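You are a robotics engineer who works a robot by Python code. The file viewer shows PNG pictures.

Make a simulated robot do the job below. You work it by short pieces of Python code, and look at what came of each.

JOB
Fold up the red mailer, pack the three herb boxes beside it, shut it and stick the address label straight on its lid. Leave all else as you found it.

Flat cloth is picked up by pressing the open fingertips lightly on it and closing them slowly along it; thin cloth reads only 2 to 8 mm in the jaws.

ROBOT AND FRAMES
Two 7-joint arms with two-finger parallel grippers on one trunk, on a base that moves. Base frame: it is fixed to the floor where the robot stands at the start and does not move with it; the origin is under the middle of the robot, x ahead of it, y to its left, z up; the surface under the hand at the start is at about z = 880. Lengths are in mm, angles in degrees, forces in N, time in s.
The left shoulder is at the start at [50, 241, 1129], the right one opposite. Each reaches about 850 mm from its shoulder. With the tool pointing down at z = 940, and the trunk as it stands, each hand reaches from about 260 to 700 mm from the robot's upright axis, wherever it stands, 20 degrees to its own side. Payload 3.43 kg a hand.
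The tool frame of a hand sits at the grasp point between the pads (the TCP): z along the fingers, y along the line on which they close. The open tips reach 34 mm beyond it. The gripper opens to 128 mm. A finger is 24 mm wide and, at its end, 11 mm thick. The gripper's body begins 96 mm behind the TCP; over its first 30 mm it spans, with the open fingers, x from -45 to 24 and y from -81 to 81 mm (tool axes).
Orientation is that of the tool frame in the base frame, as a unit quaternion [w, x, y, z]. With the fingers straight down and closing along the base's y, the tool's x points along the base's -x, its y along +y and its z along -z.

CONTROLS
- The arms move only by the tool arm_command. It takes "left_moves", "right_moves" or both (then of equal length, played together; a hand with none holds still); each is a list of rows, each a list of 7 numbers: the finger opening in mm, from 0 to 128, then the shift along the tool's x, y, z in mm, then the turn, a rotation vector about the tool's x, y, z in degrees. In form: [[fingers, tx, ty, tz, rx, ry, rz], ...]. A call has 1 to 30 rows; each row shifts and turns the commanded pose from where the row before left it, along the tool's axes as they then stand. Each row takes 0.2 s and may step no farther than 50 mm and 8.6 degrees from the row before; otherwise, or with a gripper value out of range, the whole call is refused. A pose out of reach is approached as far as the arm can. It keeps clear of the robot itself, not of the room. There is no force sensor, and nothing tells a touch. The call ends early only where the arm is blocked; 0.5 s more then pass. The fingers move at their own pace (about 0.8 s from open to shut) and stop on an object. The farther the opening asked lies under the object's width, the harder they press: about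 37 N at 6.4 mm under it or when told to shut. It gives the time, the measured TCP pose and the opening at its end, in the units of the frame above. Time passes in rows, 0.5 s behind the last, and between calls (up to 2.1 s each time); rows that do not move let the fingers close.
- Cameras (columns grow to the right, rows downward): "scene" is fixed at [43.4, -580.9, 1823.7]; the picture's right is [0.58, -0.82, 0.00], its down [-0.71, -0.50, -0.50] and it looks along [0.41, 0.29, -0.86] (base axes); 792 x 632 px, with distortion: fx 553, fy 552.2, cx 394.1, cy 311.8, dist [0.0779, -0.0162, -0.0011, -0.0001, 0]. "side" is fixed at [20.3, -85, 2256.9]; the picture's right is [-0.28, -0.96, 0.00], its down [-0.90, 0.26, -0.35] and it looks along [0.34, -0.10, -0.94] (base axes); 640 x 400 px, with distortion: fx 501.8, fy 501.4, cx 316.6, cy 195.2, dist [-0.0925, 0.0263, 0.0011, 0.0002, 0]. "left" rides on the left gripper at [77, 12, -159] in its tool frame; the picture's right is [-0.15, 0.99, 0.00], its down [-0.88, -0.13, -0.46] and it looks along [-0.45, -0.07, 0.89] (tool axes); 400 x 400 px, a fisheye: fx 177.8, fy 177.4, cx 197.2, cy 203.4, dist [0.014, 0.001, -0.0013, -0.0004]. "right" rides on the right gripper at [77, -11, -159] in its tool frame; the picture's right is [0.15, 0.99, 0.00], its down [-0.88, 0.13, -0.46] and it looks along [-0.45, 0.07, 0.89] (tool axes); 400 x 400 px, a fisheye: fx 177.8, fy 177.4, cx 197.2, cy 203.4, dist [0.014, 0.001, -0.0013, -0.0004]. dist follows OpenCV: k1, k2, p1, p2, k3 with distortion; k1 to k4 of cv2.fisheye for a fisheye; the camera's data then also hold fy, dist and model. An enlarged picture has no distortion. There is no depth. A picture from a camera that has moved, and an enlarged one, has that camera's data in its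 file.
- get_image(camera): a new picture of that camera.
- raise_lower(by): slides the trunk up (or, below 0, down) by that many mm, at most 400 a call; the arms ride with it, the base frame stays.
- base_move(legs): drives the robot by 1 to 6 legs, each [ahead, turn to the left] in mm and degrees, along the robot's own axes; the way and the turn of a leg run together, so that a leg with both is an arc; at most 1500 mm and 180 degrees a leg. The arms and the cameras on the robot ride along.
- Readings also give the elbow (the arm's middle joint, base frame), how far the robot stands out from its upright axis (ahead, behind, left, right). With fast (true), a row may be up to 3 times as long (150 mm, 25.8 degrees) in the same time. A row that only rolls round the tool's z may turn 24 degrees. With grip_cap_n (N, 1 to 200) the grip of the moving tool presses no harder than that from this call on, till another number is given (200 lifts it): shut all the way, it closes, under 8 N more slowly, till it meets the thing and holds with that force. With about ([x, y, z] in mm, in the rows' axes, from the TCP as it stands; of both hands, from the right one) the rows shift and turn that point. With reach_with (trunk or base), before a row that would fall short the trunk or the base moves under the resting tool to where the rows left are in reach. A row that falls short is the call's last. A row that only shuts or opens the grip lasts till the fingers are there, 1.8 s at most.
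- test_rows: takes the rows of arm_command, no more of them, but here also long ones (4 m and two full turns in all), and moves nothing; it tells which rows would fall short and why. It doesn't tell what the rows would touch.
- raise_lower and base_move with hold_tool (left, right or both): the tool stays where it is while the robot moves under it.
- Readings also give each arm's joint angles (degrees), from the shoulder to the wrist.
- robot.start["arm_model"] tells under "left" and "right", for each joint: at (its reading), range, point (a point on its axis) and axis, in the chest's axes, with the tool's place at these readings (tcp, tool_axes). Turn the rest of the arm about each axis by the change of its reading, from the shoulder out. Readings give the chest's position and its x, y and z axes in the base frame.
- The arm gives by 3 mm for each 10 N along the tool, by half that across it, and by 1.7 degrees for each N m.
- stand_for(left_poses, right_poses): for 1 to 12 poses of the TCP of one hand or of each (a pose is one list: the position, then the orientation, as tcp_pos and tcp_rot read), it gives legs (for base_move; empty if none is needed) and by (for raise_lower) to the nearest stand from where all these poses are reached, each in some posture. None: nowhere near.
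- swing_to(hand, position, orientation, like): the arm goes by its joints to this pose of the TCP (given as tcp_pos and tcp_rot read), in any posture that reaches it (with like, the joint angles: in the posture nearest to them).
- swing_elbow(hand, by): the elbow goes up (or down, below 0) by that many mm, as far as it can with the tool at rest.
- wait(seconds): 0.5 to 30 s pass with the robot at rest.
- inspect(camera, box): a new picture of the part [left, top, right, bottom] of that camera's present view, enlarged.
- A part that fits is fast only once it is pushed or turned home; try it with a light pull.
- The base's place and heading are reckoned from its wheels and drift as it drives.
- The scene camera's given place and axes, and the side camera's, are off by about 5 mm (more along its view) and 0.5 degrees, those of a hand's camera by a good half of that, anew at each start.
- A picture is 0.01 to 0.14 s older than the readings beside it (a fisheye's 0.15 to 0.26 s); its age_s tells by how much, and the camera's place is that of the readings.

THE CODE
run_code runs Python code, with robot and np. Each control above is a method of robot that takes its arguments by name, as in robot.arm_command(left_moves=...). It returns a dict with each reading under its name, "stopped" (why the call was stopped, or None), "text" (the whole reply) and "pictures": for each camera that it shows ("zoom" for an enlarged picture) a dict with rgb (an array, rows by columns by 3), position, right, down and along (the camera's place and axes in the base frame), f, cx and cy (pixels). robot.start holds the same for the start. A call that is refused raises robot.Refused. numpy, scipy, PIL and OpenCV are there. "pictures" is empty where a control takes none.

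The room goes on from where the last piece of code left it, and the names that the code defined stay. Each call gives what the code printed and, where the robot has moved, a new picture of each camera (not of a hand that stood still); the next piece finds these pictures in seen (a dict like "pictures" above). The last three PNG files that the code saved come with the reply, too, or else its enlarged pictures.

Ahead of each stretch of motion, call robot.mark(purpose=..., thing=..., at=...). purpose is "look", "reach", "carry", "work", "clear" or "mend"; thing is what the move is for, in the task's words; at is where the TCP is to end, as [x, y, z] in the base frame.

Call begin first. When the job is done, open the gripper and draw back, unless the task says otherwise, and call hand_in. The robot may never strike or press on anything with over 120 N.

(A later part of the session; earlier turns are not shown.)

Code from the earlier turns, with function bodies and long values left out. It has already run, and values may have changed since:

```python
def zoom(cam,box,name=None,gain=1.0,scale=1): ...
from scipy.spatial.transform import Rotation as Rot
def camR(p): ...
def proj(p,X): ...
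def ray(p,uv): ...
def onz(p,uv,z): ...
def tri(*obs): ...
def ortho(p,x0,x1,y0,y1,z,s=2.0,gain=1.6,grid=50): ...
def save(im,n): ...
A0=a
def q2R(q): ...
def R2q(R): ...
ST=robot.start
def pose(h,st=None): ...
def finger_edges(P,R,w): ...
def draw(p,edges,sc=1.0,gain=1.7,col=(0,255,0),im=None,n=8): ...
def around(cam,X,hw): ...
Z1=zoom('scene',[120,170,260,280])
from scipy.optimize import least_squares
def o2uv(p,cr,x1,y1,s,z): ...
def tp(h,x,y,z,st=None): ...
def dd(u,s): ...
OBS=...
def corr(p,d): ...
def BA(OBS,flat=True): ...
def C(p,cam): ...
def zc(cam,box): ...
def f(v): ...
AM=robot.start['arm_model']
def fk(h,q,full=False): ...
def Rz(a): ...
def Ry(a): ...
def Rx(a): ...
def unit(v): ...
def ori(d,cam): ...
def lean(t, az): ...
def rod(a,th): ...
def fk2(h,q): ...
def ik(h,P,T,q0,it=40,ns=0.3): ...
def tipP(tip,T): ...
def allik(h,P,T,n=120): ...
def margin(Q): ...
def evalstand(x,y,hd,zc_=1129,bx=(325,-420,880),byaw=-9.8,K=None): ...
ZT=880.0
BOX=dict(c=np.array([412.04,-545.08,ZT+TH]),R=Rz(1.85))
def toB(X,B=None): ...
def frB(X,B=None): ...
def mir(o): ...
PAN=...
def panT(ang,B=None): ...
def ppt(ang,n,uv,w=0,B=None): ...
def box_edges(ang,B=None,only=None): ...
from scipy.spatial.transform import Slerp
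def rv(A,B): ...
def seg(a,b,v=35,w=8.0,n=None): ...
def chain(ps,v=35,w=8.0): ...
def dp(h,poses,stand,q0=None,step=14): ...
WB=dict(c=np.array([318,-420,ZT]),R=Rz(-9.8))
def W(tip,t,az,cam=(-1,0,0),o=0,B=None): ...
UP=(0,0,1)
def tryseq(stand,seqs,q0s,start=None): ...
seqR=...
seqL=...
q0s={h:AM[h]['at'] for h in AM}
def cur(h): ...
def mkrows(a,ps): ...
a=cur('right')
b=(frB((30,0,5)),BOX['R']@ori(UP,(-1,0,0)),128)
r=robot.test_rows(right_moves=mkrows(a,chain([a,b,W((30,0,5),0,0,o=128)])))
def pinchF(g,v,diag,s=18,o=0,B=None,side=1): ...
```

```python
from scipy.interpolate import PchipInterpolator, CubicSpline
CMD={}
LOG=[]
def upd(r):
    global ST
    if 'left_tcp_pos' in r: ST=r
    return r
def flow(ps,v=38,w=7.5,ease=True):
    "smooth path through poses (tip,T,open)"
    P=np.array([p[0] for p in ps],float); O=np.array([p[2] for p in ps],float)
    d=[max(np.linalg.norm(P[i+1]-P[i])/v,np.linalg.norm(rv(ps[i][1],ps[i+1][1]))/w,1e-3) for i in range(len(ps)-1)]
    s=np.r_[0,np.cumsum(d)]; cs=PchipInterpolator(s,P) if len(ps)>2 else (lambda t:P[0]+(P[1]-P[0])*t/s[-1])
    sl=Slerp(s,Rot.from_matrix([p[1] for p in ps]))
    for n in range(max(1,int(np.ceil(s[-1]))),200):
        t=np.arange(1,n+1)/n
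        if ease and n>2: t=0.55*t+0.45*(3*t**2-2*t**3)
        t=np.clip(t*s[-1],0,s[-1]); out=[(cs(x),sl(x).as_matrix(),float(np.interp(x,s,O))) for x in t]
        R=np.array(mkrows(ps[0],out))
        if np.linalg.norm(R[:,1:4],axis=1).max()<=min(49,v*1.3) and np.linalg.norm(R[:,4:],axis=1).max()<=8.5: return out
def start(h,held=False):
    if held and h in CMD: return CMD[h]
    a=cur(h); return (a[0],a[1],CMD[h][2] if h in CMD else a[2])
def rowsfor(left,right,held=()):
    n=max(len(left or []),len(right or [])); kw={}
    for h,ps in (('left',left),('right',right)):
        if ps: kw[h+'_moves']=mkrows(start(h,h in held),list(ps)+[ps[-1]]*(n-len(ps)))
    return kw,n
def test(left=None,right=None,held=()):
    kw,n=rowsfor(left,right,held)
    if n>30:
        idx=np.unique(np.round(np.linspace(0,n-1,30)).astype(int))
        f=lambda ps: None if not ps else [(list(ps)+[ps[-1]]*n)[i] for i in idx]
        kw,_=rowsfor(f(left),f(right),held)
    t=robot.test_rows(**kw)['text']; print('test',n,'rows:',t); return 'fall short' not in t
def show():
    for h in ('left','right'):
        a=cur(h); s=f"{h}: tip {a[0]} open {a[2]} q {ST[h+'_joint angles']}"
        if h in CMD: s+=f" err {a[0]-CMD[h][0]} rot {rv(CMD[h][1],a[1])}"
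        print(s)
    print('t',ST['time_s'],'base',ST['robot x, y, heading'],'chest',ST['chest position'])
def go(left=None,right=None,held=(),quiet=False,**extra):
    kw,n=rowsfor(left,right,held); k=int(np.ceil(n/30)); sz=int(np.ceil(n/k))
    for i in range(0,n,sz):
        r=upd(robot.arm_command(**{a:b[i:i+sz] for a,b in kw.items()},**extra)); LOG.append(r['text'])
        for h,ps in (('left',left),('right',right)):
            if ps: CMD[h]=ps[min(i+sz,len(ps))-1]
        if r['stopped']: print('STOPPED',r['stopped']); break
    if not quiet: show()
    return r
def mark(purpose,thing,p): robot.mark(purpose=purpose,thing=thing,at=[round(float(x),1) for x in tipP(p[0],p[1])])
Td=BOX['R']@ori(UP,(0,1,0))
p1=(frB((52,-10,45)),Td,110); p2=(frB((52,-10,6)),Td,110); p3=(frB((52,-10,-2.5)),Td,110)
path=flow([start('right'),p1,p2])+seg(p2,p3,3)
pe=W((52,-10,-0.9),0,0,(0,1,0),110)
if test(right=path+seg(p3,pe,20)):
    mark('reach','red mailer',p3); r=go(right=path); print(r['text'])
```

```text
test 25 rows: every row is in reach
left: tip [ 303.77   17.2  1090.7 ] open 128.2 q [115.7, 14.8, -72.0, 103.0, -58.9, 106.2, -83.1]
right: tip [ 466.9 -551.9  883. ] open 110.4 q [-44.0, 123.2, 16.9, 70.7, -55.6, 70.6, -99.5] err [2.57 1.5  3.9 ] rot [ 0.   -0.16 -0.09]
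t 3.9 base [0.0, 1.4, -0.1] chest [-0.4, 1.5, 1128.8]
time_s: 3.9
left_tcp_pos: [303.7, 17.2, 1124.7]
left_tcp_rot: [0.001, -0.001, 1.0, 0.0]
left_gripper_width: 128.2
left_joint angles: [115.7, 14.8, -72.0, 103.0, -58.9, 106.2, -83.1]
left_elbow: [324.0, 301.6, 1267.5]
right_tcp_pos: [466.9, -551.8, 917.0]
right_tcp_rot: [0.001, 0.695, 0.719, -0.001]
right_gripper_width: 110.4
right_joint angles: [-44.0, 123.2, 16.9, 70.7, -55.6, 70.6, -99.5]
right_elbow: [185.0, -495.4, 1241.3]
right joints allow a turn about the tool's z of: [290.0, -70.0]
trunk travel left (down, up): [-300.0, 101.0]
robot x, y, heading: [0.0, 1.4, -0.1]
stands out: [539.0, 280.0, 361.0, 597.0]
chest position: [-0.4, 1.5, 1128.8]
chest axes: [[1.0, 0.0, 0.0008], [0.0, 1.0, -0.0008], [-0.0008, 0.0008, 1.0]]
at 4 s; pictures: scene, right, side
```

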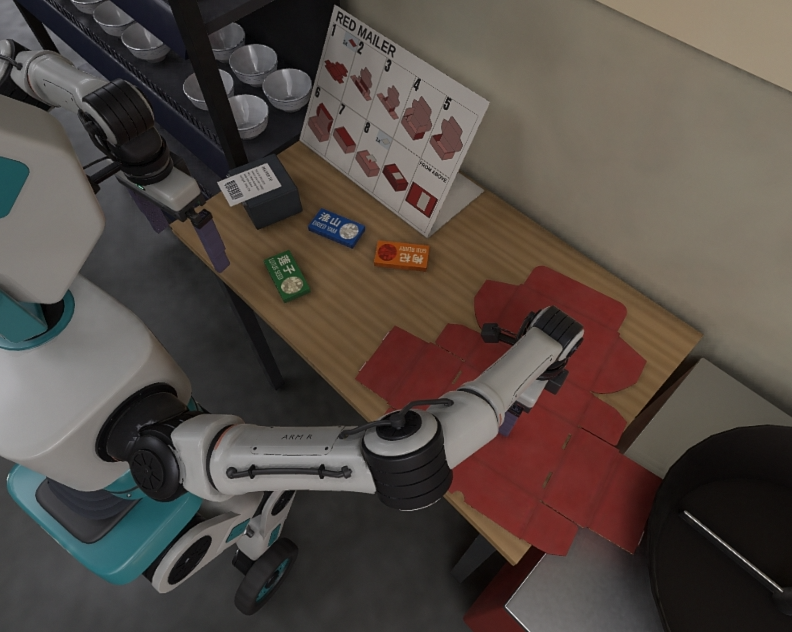

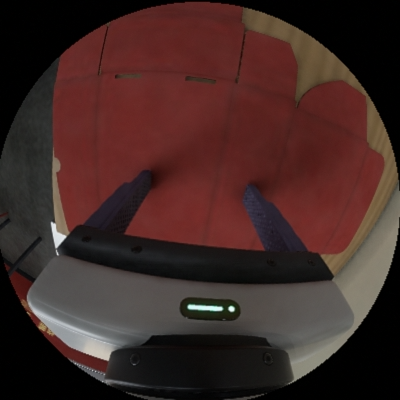

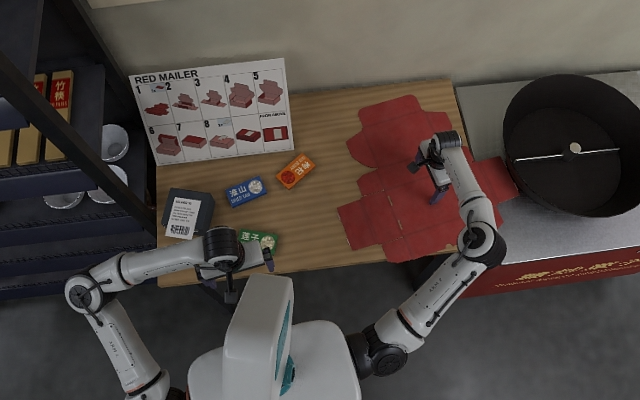

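```python
ST1=ST
R3=zoom('right',[80,20,300,220]); Z4=zoom('scene',[460,370,580,465]); Z5=zoom('side',[385,140,485,215])
E=finger_edges(*pose('right'),110.4)
save(draw(C(R3,'right'),E+box_edges({}),3),'a.png'); save(draw(C(Z4,'scene'),E+box_edges({}),1.3),'b.png'); save(draw(C(Z5,'side'),E+box_edges({}),1.6),'c.png')
```

```text
at 4 s; pictures: a.png, b.png, c.png
```

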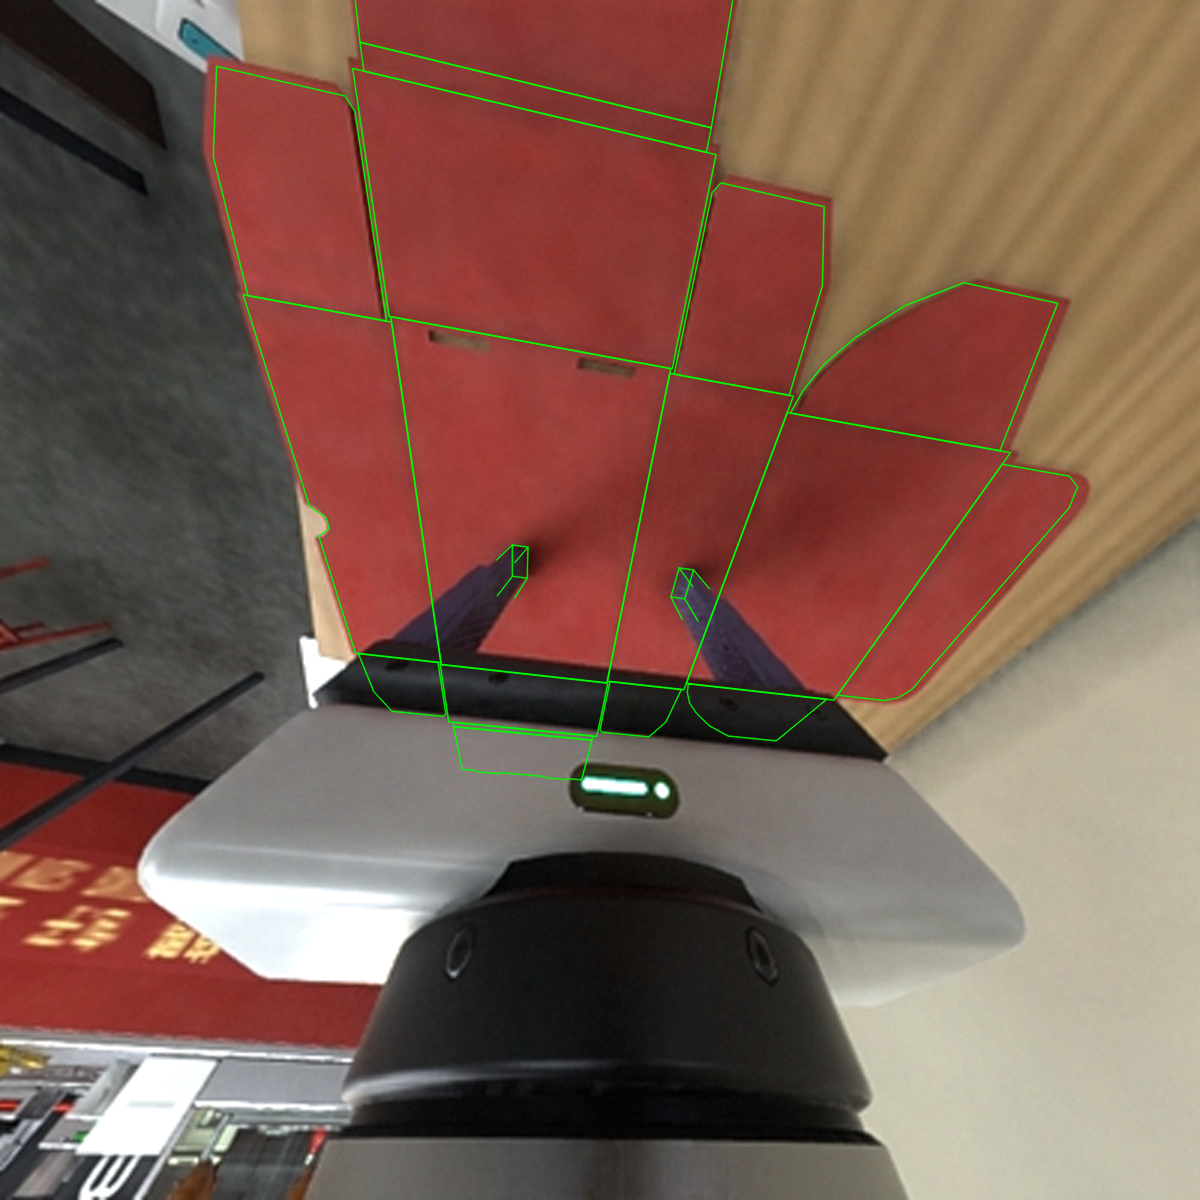

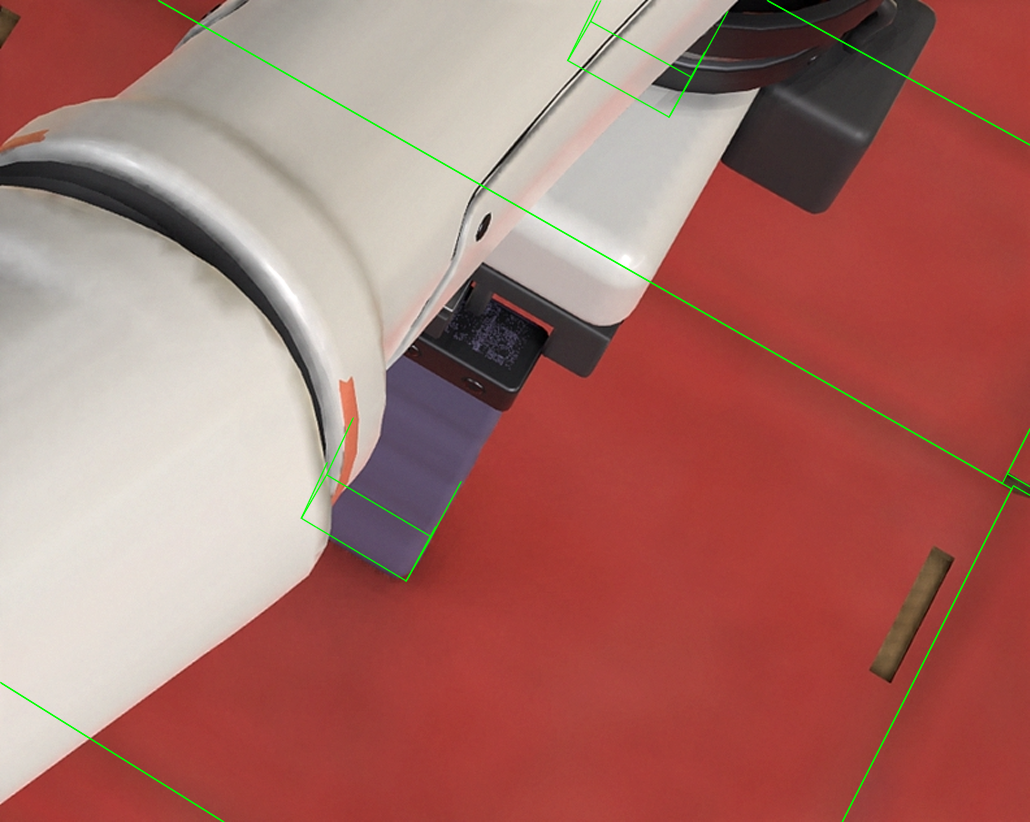

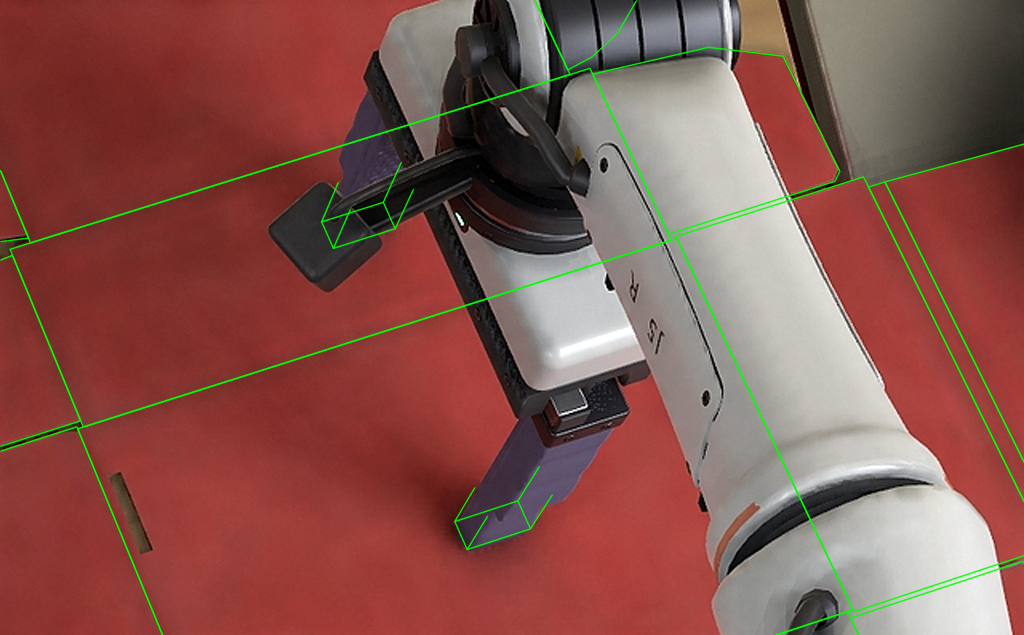

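```python
for n,u in {'oLn':(349,58),'oLf':(719,147),'eLB':(831,199),'dL':(1070,299),'fL':(239,292),'sLFn':(429,336),'sLFf':(489,346),'sLBn':(578,364),'sLBf':(635,372)}.items(): OBS.append(('right',R3,n,dd(u,3),0.6))
for c_,p_,X in [('scene',Z4,tp('right',-12,-66.2,34,ST1)),('side',Z5,tp('right',12,-66.2,34,ST1)),('side',Z5,tp('right',-12,-66.2,34,ST1))]:
    if np.linalg.norm(X[:2]-[406,-555])>40: X=X+2*66.2*pose('right',ST1)[1][:,1]
    OBS.append((c_,p_,X,proj(C(p_,c_),X),1.0))
OBS=[o for o in OBS if not(isinstance(o[2],str) and o[2][0]=='g')]
DC2,zb,XP2,s=BA(OBS); print(DC2,zb,np.sqrt(np.mean(s.fun**2)))
print(np.mean([XP2[k] for k in XP2 if k[0]=='s'],0), XP2['iLf']-XP2['iRf'])
pe=W((54,-8,-0.7),0,0,(0,1,0),110)
a=CMD['right']; mid=(a[0]+(pe[0]-a[0])*np.array([0.3,0.5,0.5]),seg(a,pe,n=2)[0][1],110)
path=flow([a,mid,pe],v=14,w=3)
if test(right=path,held=['right']):
    mark('work','red mailer',pe); go(right=path,held=['right'])
```

```text
{'scene': array([-1.95, -0.04, -9.7 , -0.45,  0.02, -0.09]), 'side': array([ 1.28,  0.99, -5.11, -0.33,  0.11, -0.29]), 'right': array([-0.48,  1.27,  2.02,  0.03,  0.27, -0.08]), 'left': array([-0.27,  0.38, -0.08,  0.02,  0.01, -0.  ])} 882.9573203099027 0.4629676681496498
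[ 412.38 -544.63  882.96] [-16.91 531.34  -0.92]
test 11 rows: every row is in reach
left: tip [ 304.    16.8 1090.7] open 128.2 q [115.7, 14.8, -72.0, 103.1, -59.0, 106.1, -83.1]
right: tip [ 371.29 -435.6   883.1 ] open 110.4 q [-14.0, 119.7, -1.8, 111.6, -67.4, 64.9, -60.6] err [1.44 1.48 3.8 ] rot [-0.01 -0.16 -0.14]
t 6.4 base [0.0, 1.4, -0.1] chest [-0.4, 0.5, 1129.0]
at 6 s; pictures: scene, right, side
```

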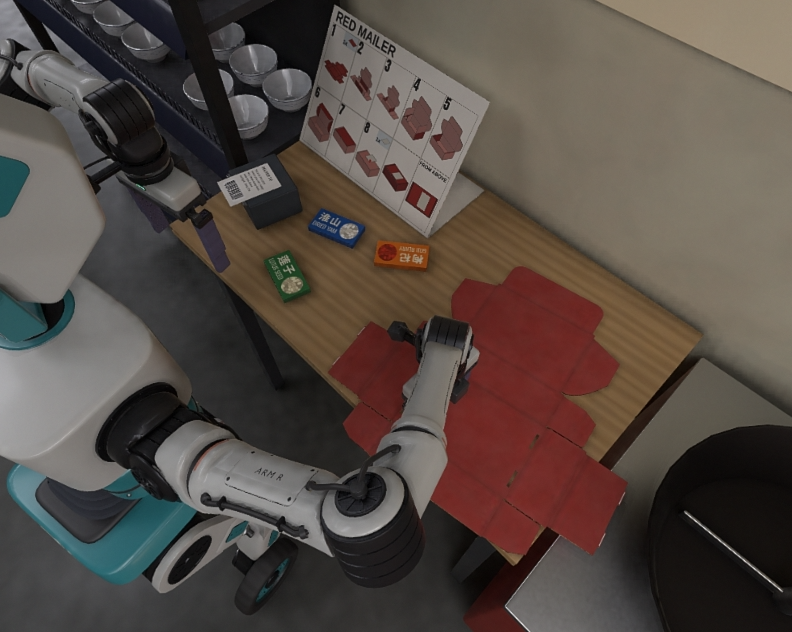

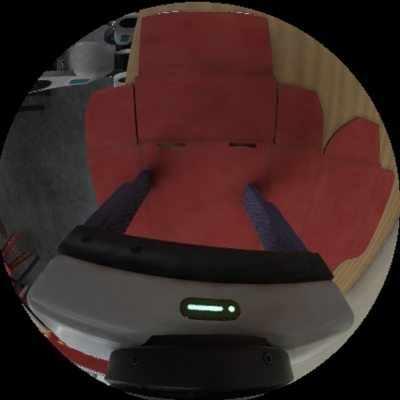

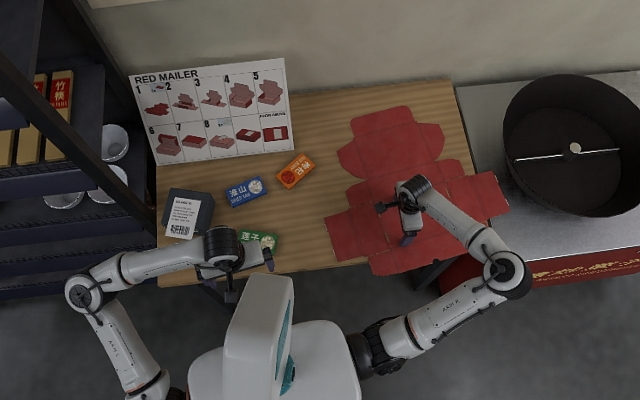

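```python
DC=DC2; ZT=881.2; TH=1.8; ZB=ZT+TH
from scipy.ndimage import map_coordinates, gaussian_filter
def redness(rgb):
    f=rgb.astype(float)+4; R,G,Bl=f[...,0],f[...,1],f[...,2]
    return gaussian_filter((R-G)/(R+G),0.7)
def free_samples(step=5):
    S=[]
    for n,(par,hp,ax,o) in PAN.items():
        o=np.array(o,float); cen=o.mean(0)
        for i in range(len(o)):
            a,b=o[i],o[(i+1)%len(o)]; L=np.linalg.norm(b-a)
            if L<8: continue
            t=(b-a)/L; nn=np.array([t[1],-t[0]]); nn*=np.sign(nn@((a+b)/2-cen))
            for x in np.arange(3,L-2,step): S.append((n,a+t*x,nn))
    return S
SM=free_samples()
def sm3(ang,B):
    T=panT(ang,B)
    X=np.array([T[n][0]@np.r_[p,0]+T[n][1] for n,p,nn in SM]); N=np.array([T[n][0]@np.r_[nn,0] for n,p,nn in SM]); return X,N
def setp(ang,B,keys,v):
    a=dict(ang); b=dict(B); d=dict(zip(keys,v))
    b['c']=B['c']+np.array([d.get('x',0),d.get('y',0),d.get('z',0)]); b['R']=B['R']@Rz(d.get('yaw',0))@Ry(d.get('pitch',0))@Rx(d.get('roll',0))
    for k in keys:
        if k in PAN: a[k]=ang.get(k,0)+d[k]
    return a,b
def fit(pics,ang,B,keys=('x','y','yaw'),ranges=(12,6,3,2),picks=(),verbose=True):
    reds=[redness(p['rgb']) for p in pics]
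    for rg in ranges:
        X,N=sm3(ang,B); M=[]
        for p,rd in zip(pics,reds):
            u=proj(p,X); dist=np.linalg.norm(X-p['position'],axis=1); mmpp=dist/p['f']
            # image normal
            tn=np.array([panT_cache for panT_cache in [0]])
            Tt=panT(ang,B); tv=np.array([Tt[n][0]@np.array([-nn[1],nn[0],0]) for n,_,nn in SM])
            tu=proj(p,X+tv)-u; nu=np.c_[tu[:,1],-tu[:,0]]; nu/=np.linalg.norm(nu,axis=1,keepdims=True)+1e-9
            nu*=np.sign(np.sum(nu*(proj(p,X+N)-u),1))[:,None]
            ts=np.linspace(-1,1,49)[None]*((rg+2.0)/mmpp)[:,None]
            pts=u[:,None]+ts[...,None]*nu[:,None]
            val=map_coordinates(rd,[pts[...,1],pts[...,0]],order=1,cval=np.nan)
            fr=((X-p['position'])@np.array(p['along']))>20
            for i in np.where(fr&~np.isnan(val).any(1))[0]:
                v=val[i]; hi=np.median(v[:6]); lo=np.median(v[-6:])
                if hi<0.34 or hi-lo<0.17 or lo>0.27: continue
                th=(hi+lo)/2; k=np.where((v[:-1]>=th)&(v[1:]<th))[0]
                if len(k)!=1: continue
                k=k[0]; t=ts[i,k]+(ts[i,1]-ts[i,0])*(v[k]-th)/(v[k]-v[k+1])
                M.append((p,i,u[i]+t*nu[i],nu[i],mmpp[i]))
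        grp=[(p,[m for m in M if m[0] is p]) for p in pics]; grp=[(p,np.array([m[1] for m in g]),np.array([m[2] for m in g]),np.array([m[3] for m in g]),np.array([m[4] for m in g])) for p,g in grp if g]
        def res(v):
            a,b=setp(ang,B,keys,v); X,_=sm3(a,b)
            r=[np.sum((proj(p,X[i])-uv)*nu,1)*mp for p,i,uv,nu,mp in grp]
            for p,n,uvb,px in picks:
                Y=ppt(a,n,uvb,0,b); r.append((proj(p,Y)-px)*np.linalg.norm(Y-p['position'])/p['f']*2)
            return np.concatenate(r+[np.array(v)*0.02])
        s=least_squares(res,np.zeros(len(keys)),loss='cauchy',f_scale=max(0.7,rg/4)); ang,B=setp(ang,B,keys,s.x)
    if verbose: print('fit n',len(M),'med',np.median(np.abs(s.fun)).round(2),'c',B['c'],'ypr',Rot.from_matrix(B['R']).as_euler('ZYX',degrees=True),{k:round(float(v),1) for k,v in ang.items()})
    return ang,B
def boxviews(pts=None,m=20):
    out=[]
    for cam in ('scene','side'):
        p=C(robot.start['pictures'][cam],cam); u=proj(p,pts); H,Wd=p['rgb'].shape[:2]
        b=[max(0,u[:,0].min()-m),max(0,u[:,1].min()-m),min(Wd,u[:,0].max()+m),min(H,u[:,1].max()+m)]
        out.append(zc(cam,[float(x) for x in b]))
    return out
B0_=dict(c=np.array([372,-490,ZB]),R=Rz(-3.5))
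V=boxviews(sm3({},B0_)[0],12)
ANG,BOX=fit(V,{},B0_,ranges=(25,15,8,4,2))
save(draw(V[0],box_edges({}),1.5),'a.png')
print(toB(cur('right')[0]))
```

```text
fit n 667 med 0.49 c [ 383.8  -497.62  883.  ] ypr [-0.17  0.    0.  ] {}
[-12.69  61.99   0.1 ]
at 6 s; pictures: a.png
```

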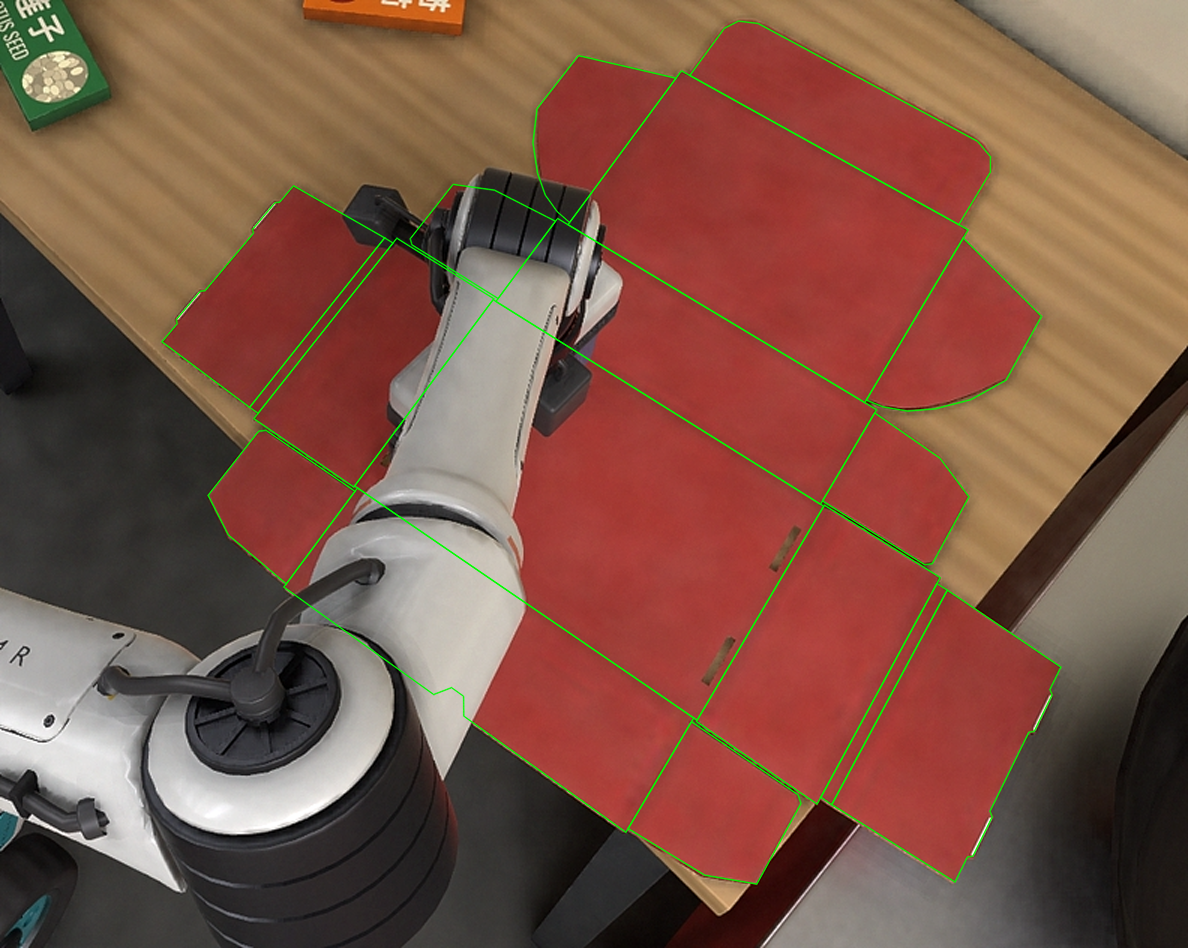

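```python
WB=dict(c=np.array([318,-420,ZB]),R=Rz(-9.8))
def pinchF(g,v,diag,s=40,o=0,B=None,side=1):
    B=B or WB; gr=np.radians(g); e=np.array([-np.cos(gr),0,np.sin(gr)]); dg=np.radians(diag)
    d=e*np.cos(dg)+np.array([0,-1,0])*np.sin(dg)
    return (frB(np.array([-74.5,v,-TH/2])+s*e,B),B['R']@ori(d,(0,side,0)),o)
def rolled(B,a,vp=-150):
    R=B['R']@Rx(a); p=frB((0,vp,-TH),B); return dict(R=R,c=p-R@np.array([0,vp,-TH]))
q0s={h:ST[h+'_joint angles'] for h in AM}
seqL=[('wait',W((100,260,100),30,100,UP)),('junc',W((160,120,10),50,90,UP)),('w120',W((45,95,52),48,70,UP)),('eB0',W((100,160,20),40,90,UP)),('eB1',W((40,95,25),40,120,UP)),('out',W((-40,210,25),35,110,UP)),('eF0',W((-105,150,25),30,100,UP)),('eF1',W((-40,95,25),30,90,UP)),
('s0',W((-55,225,-15),28,180)),('s1',W((-30,165,115),15,180)),('s2',W((0,110,10),0,0)),('pinL',W((10,60,2),25,110))]
for st in [(-170,-325,-15,1129),(-170,-325,-15,1190),(-165,-325,-15,1229),(-180,-300,-18,1190)]:
  for dg in (25,35):
    seqR=[('pinch',pinchF(35,75,dg,B=BOX)),('p70',pinchF(70,75,dg,B=BOX)),('move',pinchF(90,75,dg)),('over',pinchF(125,75,dg)),('up',pinchF(90,75,dg)),('roll',pinchF(85,75,dg,B=rolled(WB,12))),('lift',W((-50,20,110),25,230,(-1,1,0))),('pin',W((15,-20,2),35,205))]
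    tryseq(st,{'left':seqL,'right':seqR} if dg==25 else {'right':seqR},q0s)
```

```text
stand (-170, -325, -15, 1129)
   left now:26 wait:28 junc:33 w120:35 eB0:38 eB1:33 out:26 eF0:15 eF1:17 s0:4 s1:6 s2:16 pinL:26
   right now:32 pinch:-3 p70:12 move:22 over:-50 up:-50 roll:37 lift:38 pin:32
stand (-170, -325, -15, 1129)
   right now:32 pinch:-0 p70:16 move:26 over:27 up:29 roll:35 lift:36 pin:32
stand (-170, -325, -15, 1190)
   left now:26 wait:28 junc:24 w120:26 eB0:36 eB1:35 out:28 eF0:16 eF1:18 s0:6 s1:8 s2:18 pinL:28
   right now:32 pinch:-3 p70:15 move:21 over:-50 up:-50 roll:37 lift:35 pin:34
stand (-170, -325, -15, 1190)
   right now:32 pinch:-4 p70:20 move:30 over:26 up:28 roll:35 lift:35 pin:34
stand (-165, -325, -15, 1229)
   left now:26 wait:28 junc:17 w120:19 eB0:29 eB1:36 out:28 eF0:17 eF1:19 s0:9 s1:9 s2:19 pinL:29
   right now:32 pinch:-1 p70:17 move:19 over:-50 up:-50 roll:36 lift:33 pin:33
stand (-165, -325, -15, 1229)
   right now:32 pinch:-3 p70:21 move:31 over:25 up:27 roll:35 lift:33 pin:33
stand (-180, -300, -18, 1190)
   left now:26 wait:28 junc:24 w120:26 eB0:36 eB1:35 out:27 eF0:16 eF1:18 s0:7 s1:9 s2:19 pinL:29
   right now:32 pinch:-2 p70:19 move:26 over:-99 up:-50 roll:33 lift:37 pin:38
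stand (-180, -300, -18, 1190)
   right now:32 pinch:-3 p70:25 move:35 over:-50 up:-50 roll:37 lift:39 pin:38
at 6 s; pictures: none, as the robot has not moved
```

```python
def shift(p,d,o=None): return (p[0]+np.array(d,float),p[1],p[2] if o is None else o)
def back(p,d,o=None): return shift(p,-p[1][:,2]*d,o)
e0=np.array([-np.cos(np.radians(30)),0,np.sin(np.radians(30))]); n0=np.array([np.sin(np.radians(30)),0,np.cos(np.radians(30))])
VP,DG=82,30
pf=pinchF(30,VP,DG,44,0,BOX)
pin_=shift(pf,BOX['R']@(-9.6*e0-20*n0),44)
pre=back(pin_,46); pre2=shift(pre,(-6,0,35),55)
a=start('right',True)
w1=shift(a,(-8,0,28),105)
pathA=flow([a,w1,pre2,pre],v=36)+seg(pre,pin_,14)
mid=shift(pf,BOX['R']@(-3*e0),40)
pathB=seg(pin_,mid,7)+seg(mid,pf,n=4)
def lerpB(A,B,t): return dict(c=A['c']+(B['c']-A['c'])*t,R=A['R']@Rot.from_rotvec(rv(A['R'],B['R'])*t,degrees=True).as_matrix())
gs=np.linspace(30,112,15)[1:]
pathC=[pinchF(g,VP,DG,44,0,lerpB(BOX,WB,np.clip((i+1)/9,0,1))) for i,g in enumerate(gs)]
test(right=pathA+pathB+pathC+[pinchF(g,VP,DG,44) for g in (118,124,130)],held=['right'])
print(np.round(dp('right',[a]+pathA+pathB+pathC,(0,0,0,1129),np.array(ST['right_joint angles']))))
TE=[onz(C(A0,'scene'),dd((617,986),1.6),ZT),onz(C(Z1,'scene'),dd((420,472),1.5),ZT)]; print(TE)
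E=[tuple(TE)]+finger_edges(tipP(pin_[0],pin_[1]),pin_[1],44)
save(draw(V[1],E+box_edges({}),2),'a.png')
```

```text
test 41 rows: right hand would fall short: row 6, 7, 8, 9 (row 6: joint 2 at its end (1 is at the shoulder); short by 8.0 mm and 3.0 degrees; another posture of the arm reaches the last pose; with reach_with the robot looks for a place from which the rows are in reach)
[32. 32. 28. 22. 17. 13. 11.  9.  6.  4.  4.  2.  1.  2.  3.  2.  3.  3.  2.  3.  4.  3.  3.  3.  3.  4.  5.  5.  5.  6.  5.  5.  6.  7.  9. 11. 13. 15. 17.]
[array([ 234.62, -670.36,  881.2 ]), array([396.3 , 268.29, 881.2 ])]
at 6 s; pictures: scene, side, a.png
```

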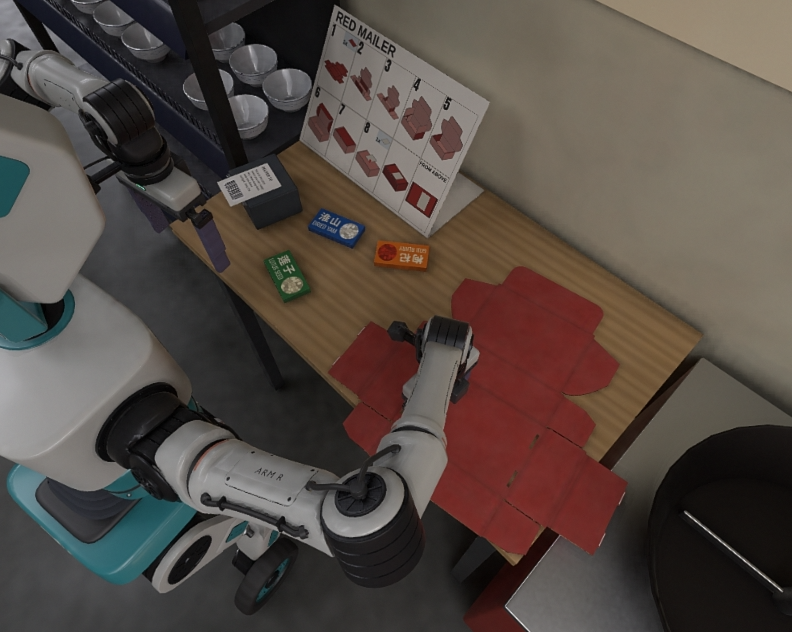

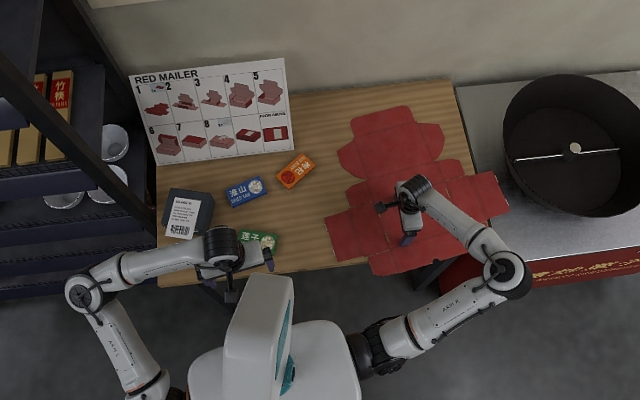

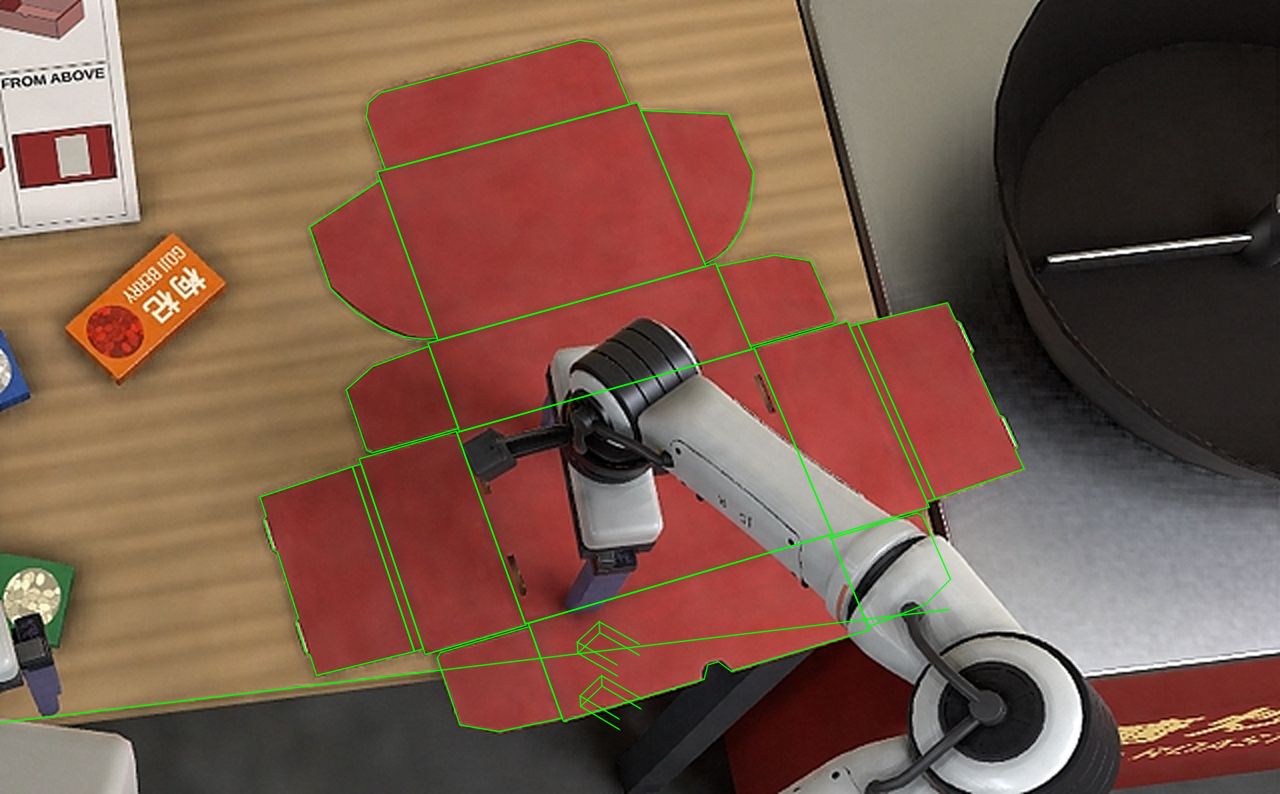

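```python
def build(VP,DG,g0,a):
    e0=np.array([-np.cos(np.radians(g0)),0,np.sin(np.radians(g0))]); n0=np.array([e0[2],0,-e0[0]])
    pf=pinchF(g0,VP,DG,44,0,BOX); sn,cs=e0[2],-e0[0]
    pin_=shift(pf,BOX['R']@(-72*(1-cs)*e0-(72*sn+6-22)*n0),44)
    pre=back(pin_,46); pre2=shift(pre,(-6,0,35),55)
    A=flow([a,pre2,pre],v=36)+seg(pre,pin_,14)
    mid=shift(pf,BOX['R']@(-3*e0),40)
    B=seg(pin_,mid,7)+seg(mid,pf,n=4)
    gs=np.linspace(g0,112,15)[1:]
    Cc=[pinchF(g,VP,DG,44,0,lerpB(BOX,WB,np.clip((i+1)/9,0,1))) for i,g in enumerate(gs)]
    return A,B,Cc
for up in (60,95):
  for DG,g0 in ((30,30),(38,32)):
    a=shift(start('right',True),(0,0,up))
    A,B,Cc=build(82,DG,g0,a); ps=A+B+Cc+[pinchF(g,82,DG,44) for g in (118,124,130)]
    print(up,DG,g0); test(right=[shift(p,(0,0,-up)) for p in ps],held=['right'])
    print(np.round(dp('right',[a]+ps,(0,0,0,1129+up),np.array(ST['right_joint angles']))).min())
```

```text
60 30 30
test 41 rows: right hand would fall short: row 8, 9, 10 (row 8: joint 2, 7 at its end (1 is at the shoulder); short by 8.0 mm and 4.0 degrees; another posture of the arm reaches the last pose; with reach_with the robot looks for a place from which the rows are in reach)
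6.0
60 38 32
test 41 rows: every row is in reach
13.0
95 30 30
test 41 rows: right hand would fall short: row 8, 9, 10 (row 8: joint 2, 7 at its end (1 is at the shoulder); short by 12.0 mm and 4.0 degrees; another posture of the arm reaches the last pose; with reach_with the robot looks for a place from which the rows are in reach)
8.0
95 38 32
test 41 rows: every row is in reach
14.0
at 6 s; pictures: scene, side
```

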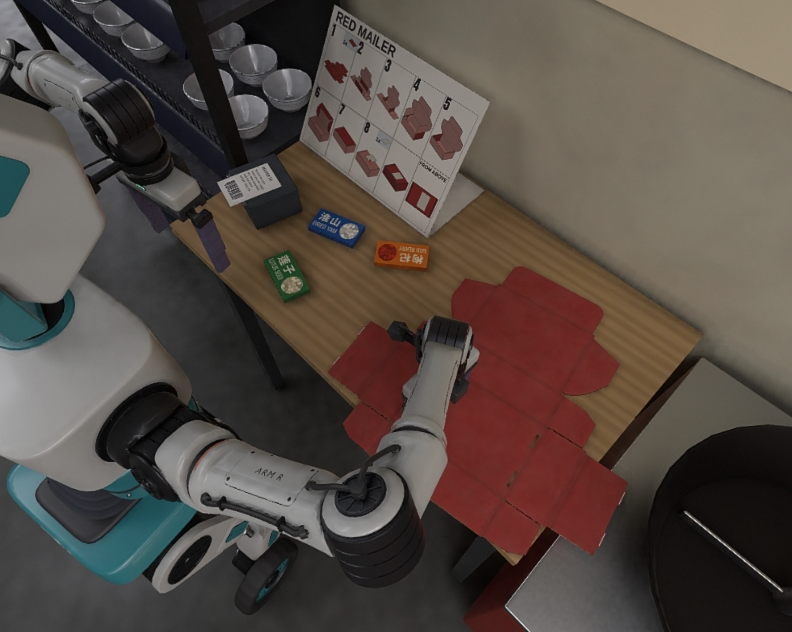

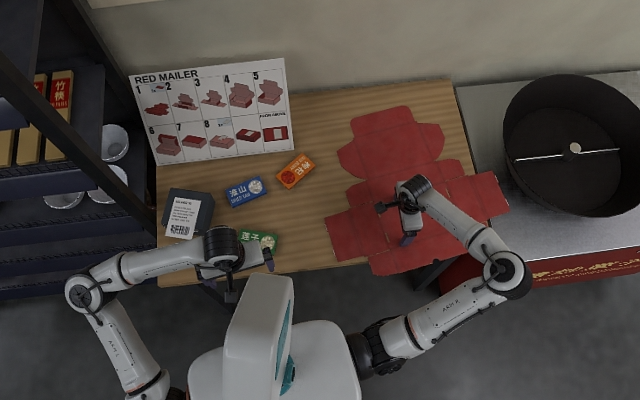

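```python
VP,DG,g0=82,38,32
def build(VP,DG,g0,a):
    e0=np.array([-np.cos(np.radians(g0)),0,np.sin(np.radians(g0))]); n0=np.array([e0[2],0,-e0[0]])
    pf=pinchF(g0,VP,DG,44,0,BOX); sn,cs=e0[2],-e0[0]
    pin_=shift(pf,BOX['R']@(-72*(1-cs)*e0-(72*sn+6-22)*n0),44)
    pre=back(pin_,52); pre2=shift(pre,(-6,0,35),55)
    A=flow([a,pre2,pre],v=36)+seg(pre,pin_,15)
    mid=shift(pf,BOX['R']@(-3*e0),40)
    B=seg(pin_,mid,7)+seg(mid,pf,n=4)
    gs=np.linspace(g0,112,15)[1:]
    Cc=[pinchF(g,VP,DG,44,0,lerpB(BOX,WB,np.clip((i+1)/9,0,1))) for i,g in enumerate(gs)]
    return A,B,Cc
mark('clear','red mailer',shift(cur('right'),(0,0,60)))
upd(robot.raise_lower(by=60)); show()
pA,pB,pC=build(VP,DG,g0,start('right'))
if test(right=pA+pB+pC):
    mark('reach','front wall of the red mailer',pA[-1]); go(right=pA)
    R4=zc('right',[120,110,290,260]); save(draw(R4,box_edges({})+[tuple(TE)],2.5),'a.png')
```

```text
left: tip [ 305.4   15.7 1149.7] open 128.2 q [115.6, 14.8, -72.0, 103.1, -59.1, 106.1, -83.0]
right: tip [ 371.7 -437.   939.7] open 110.5 q [-14.3, 119.6, -2.0, 111.6, -67.7, 64.3, -60.5] err [ 1.85  0.07 60.4 ] rot [ 0.    0.   -0.14]
t 7.7 base [0.0, 1.4, -0.1] chest [0.0, -0.1, 1190.3]
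test 38 rows: every row is in reach
left: tip [ 305.1   15.7 1150.2] open 128.2 q [115.6, 14.7, -72.0, 103.1, -59.0, 106.1, -83.0]
right: tip [ 269.35 -412.99  880.62] open 44.3 q [106.3, 138.3, -129.7, 107.5, -37.8, 58.7, -171.2] err [-0.41  2.3  -0.21] rot [0.   0.1  0.21]
t 11.4 base [0.0, 1.4, -0.1] chest [-0.2, -0.0, 1190.7]
at 11 s; pictures: scene, right, left, side, a.png
```

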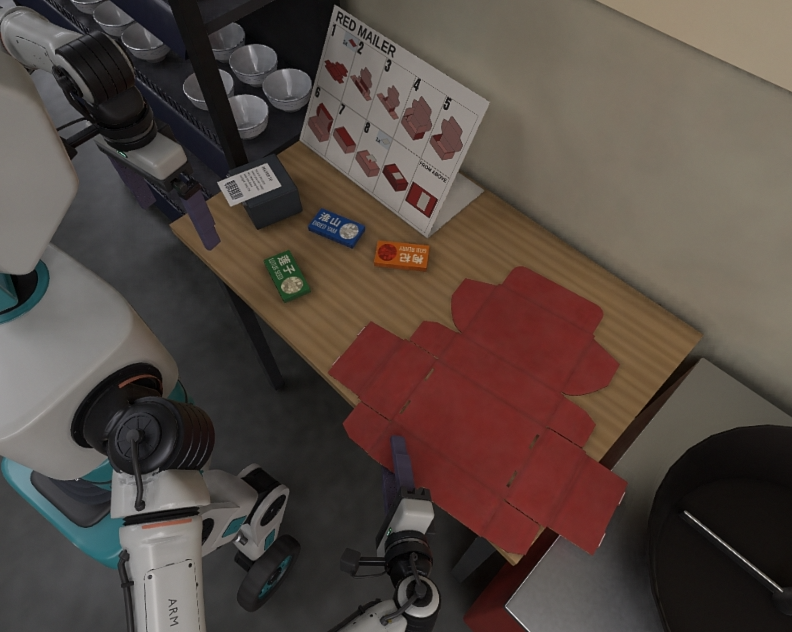

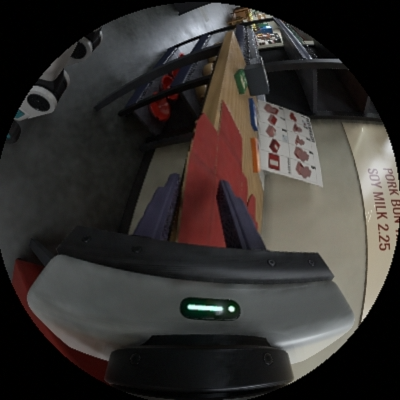

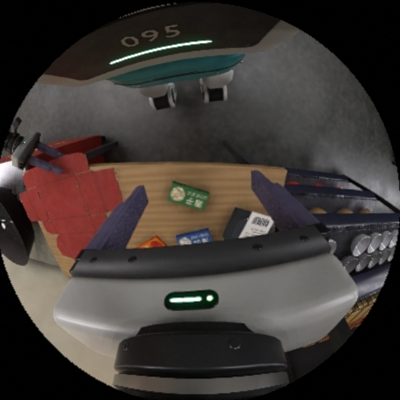

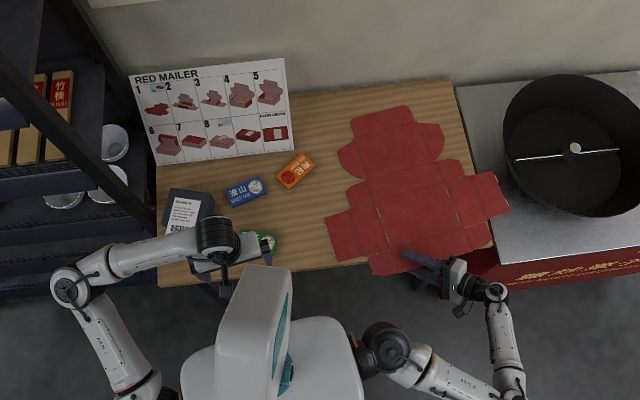

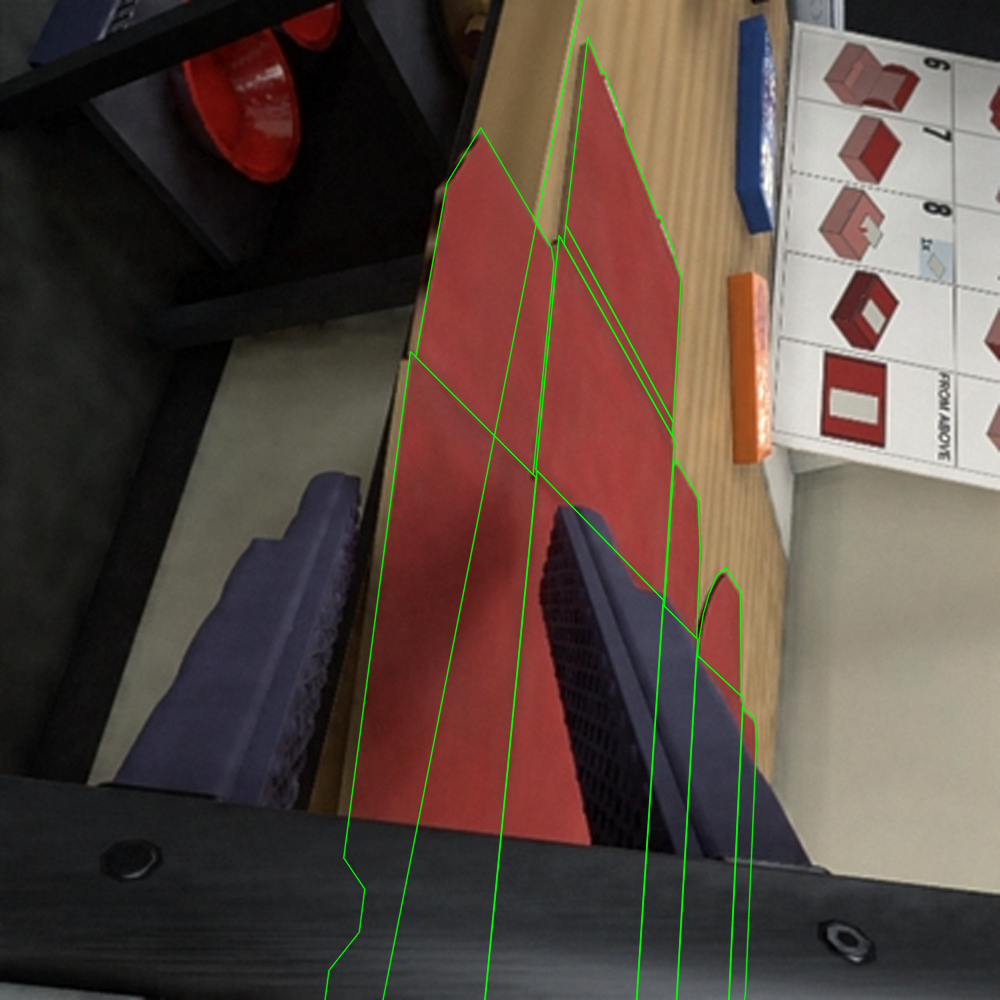

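```python
mark('work','front wall of the red mailer',pB[-1]); go(right=pB+[pB[-1]],held=['right'])
R4=zc('right',[120,90,290,260]); save(draw(R4,box_edges({'F':32}),2.5),'a.png')
V=boxviews(sm3({'F':32},BOX)[0],12)
ANG,B1=fit(V,{'F':32},BOX,keys=('x','y','yaw','F'),ranges=(10,5,3,2))
save(draw(V[0],box_edges(ANG,B1),1.5),'b.png')
```

```text
left: tip [ 305.    15.9 1150.2] open 128.2 q [115.6, 14.7, -72.0, 103.1, -59.0, 106.1, -83.0]
right: tip [ 271.4  -413.36  905.73] open 5.0 q [104.0, 139.0, -125.2, 110.0, -36.8, 59.3, -168.8] err [-0.82  1.94  0.31] rot [-0.66 -0.04 -0.1 ]
t 18.9 base [0.0, 1.4, -0.1] chest [-0.3, 0.1, 1190.7]
fit n 717 med 0.42 c [ 391.87 -498.22  883.  ] ypr [-0.21  0.    0.  ] {'F': 25.8}
at 19 s; pictures: scene, right, side, a.png, b.png
```

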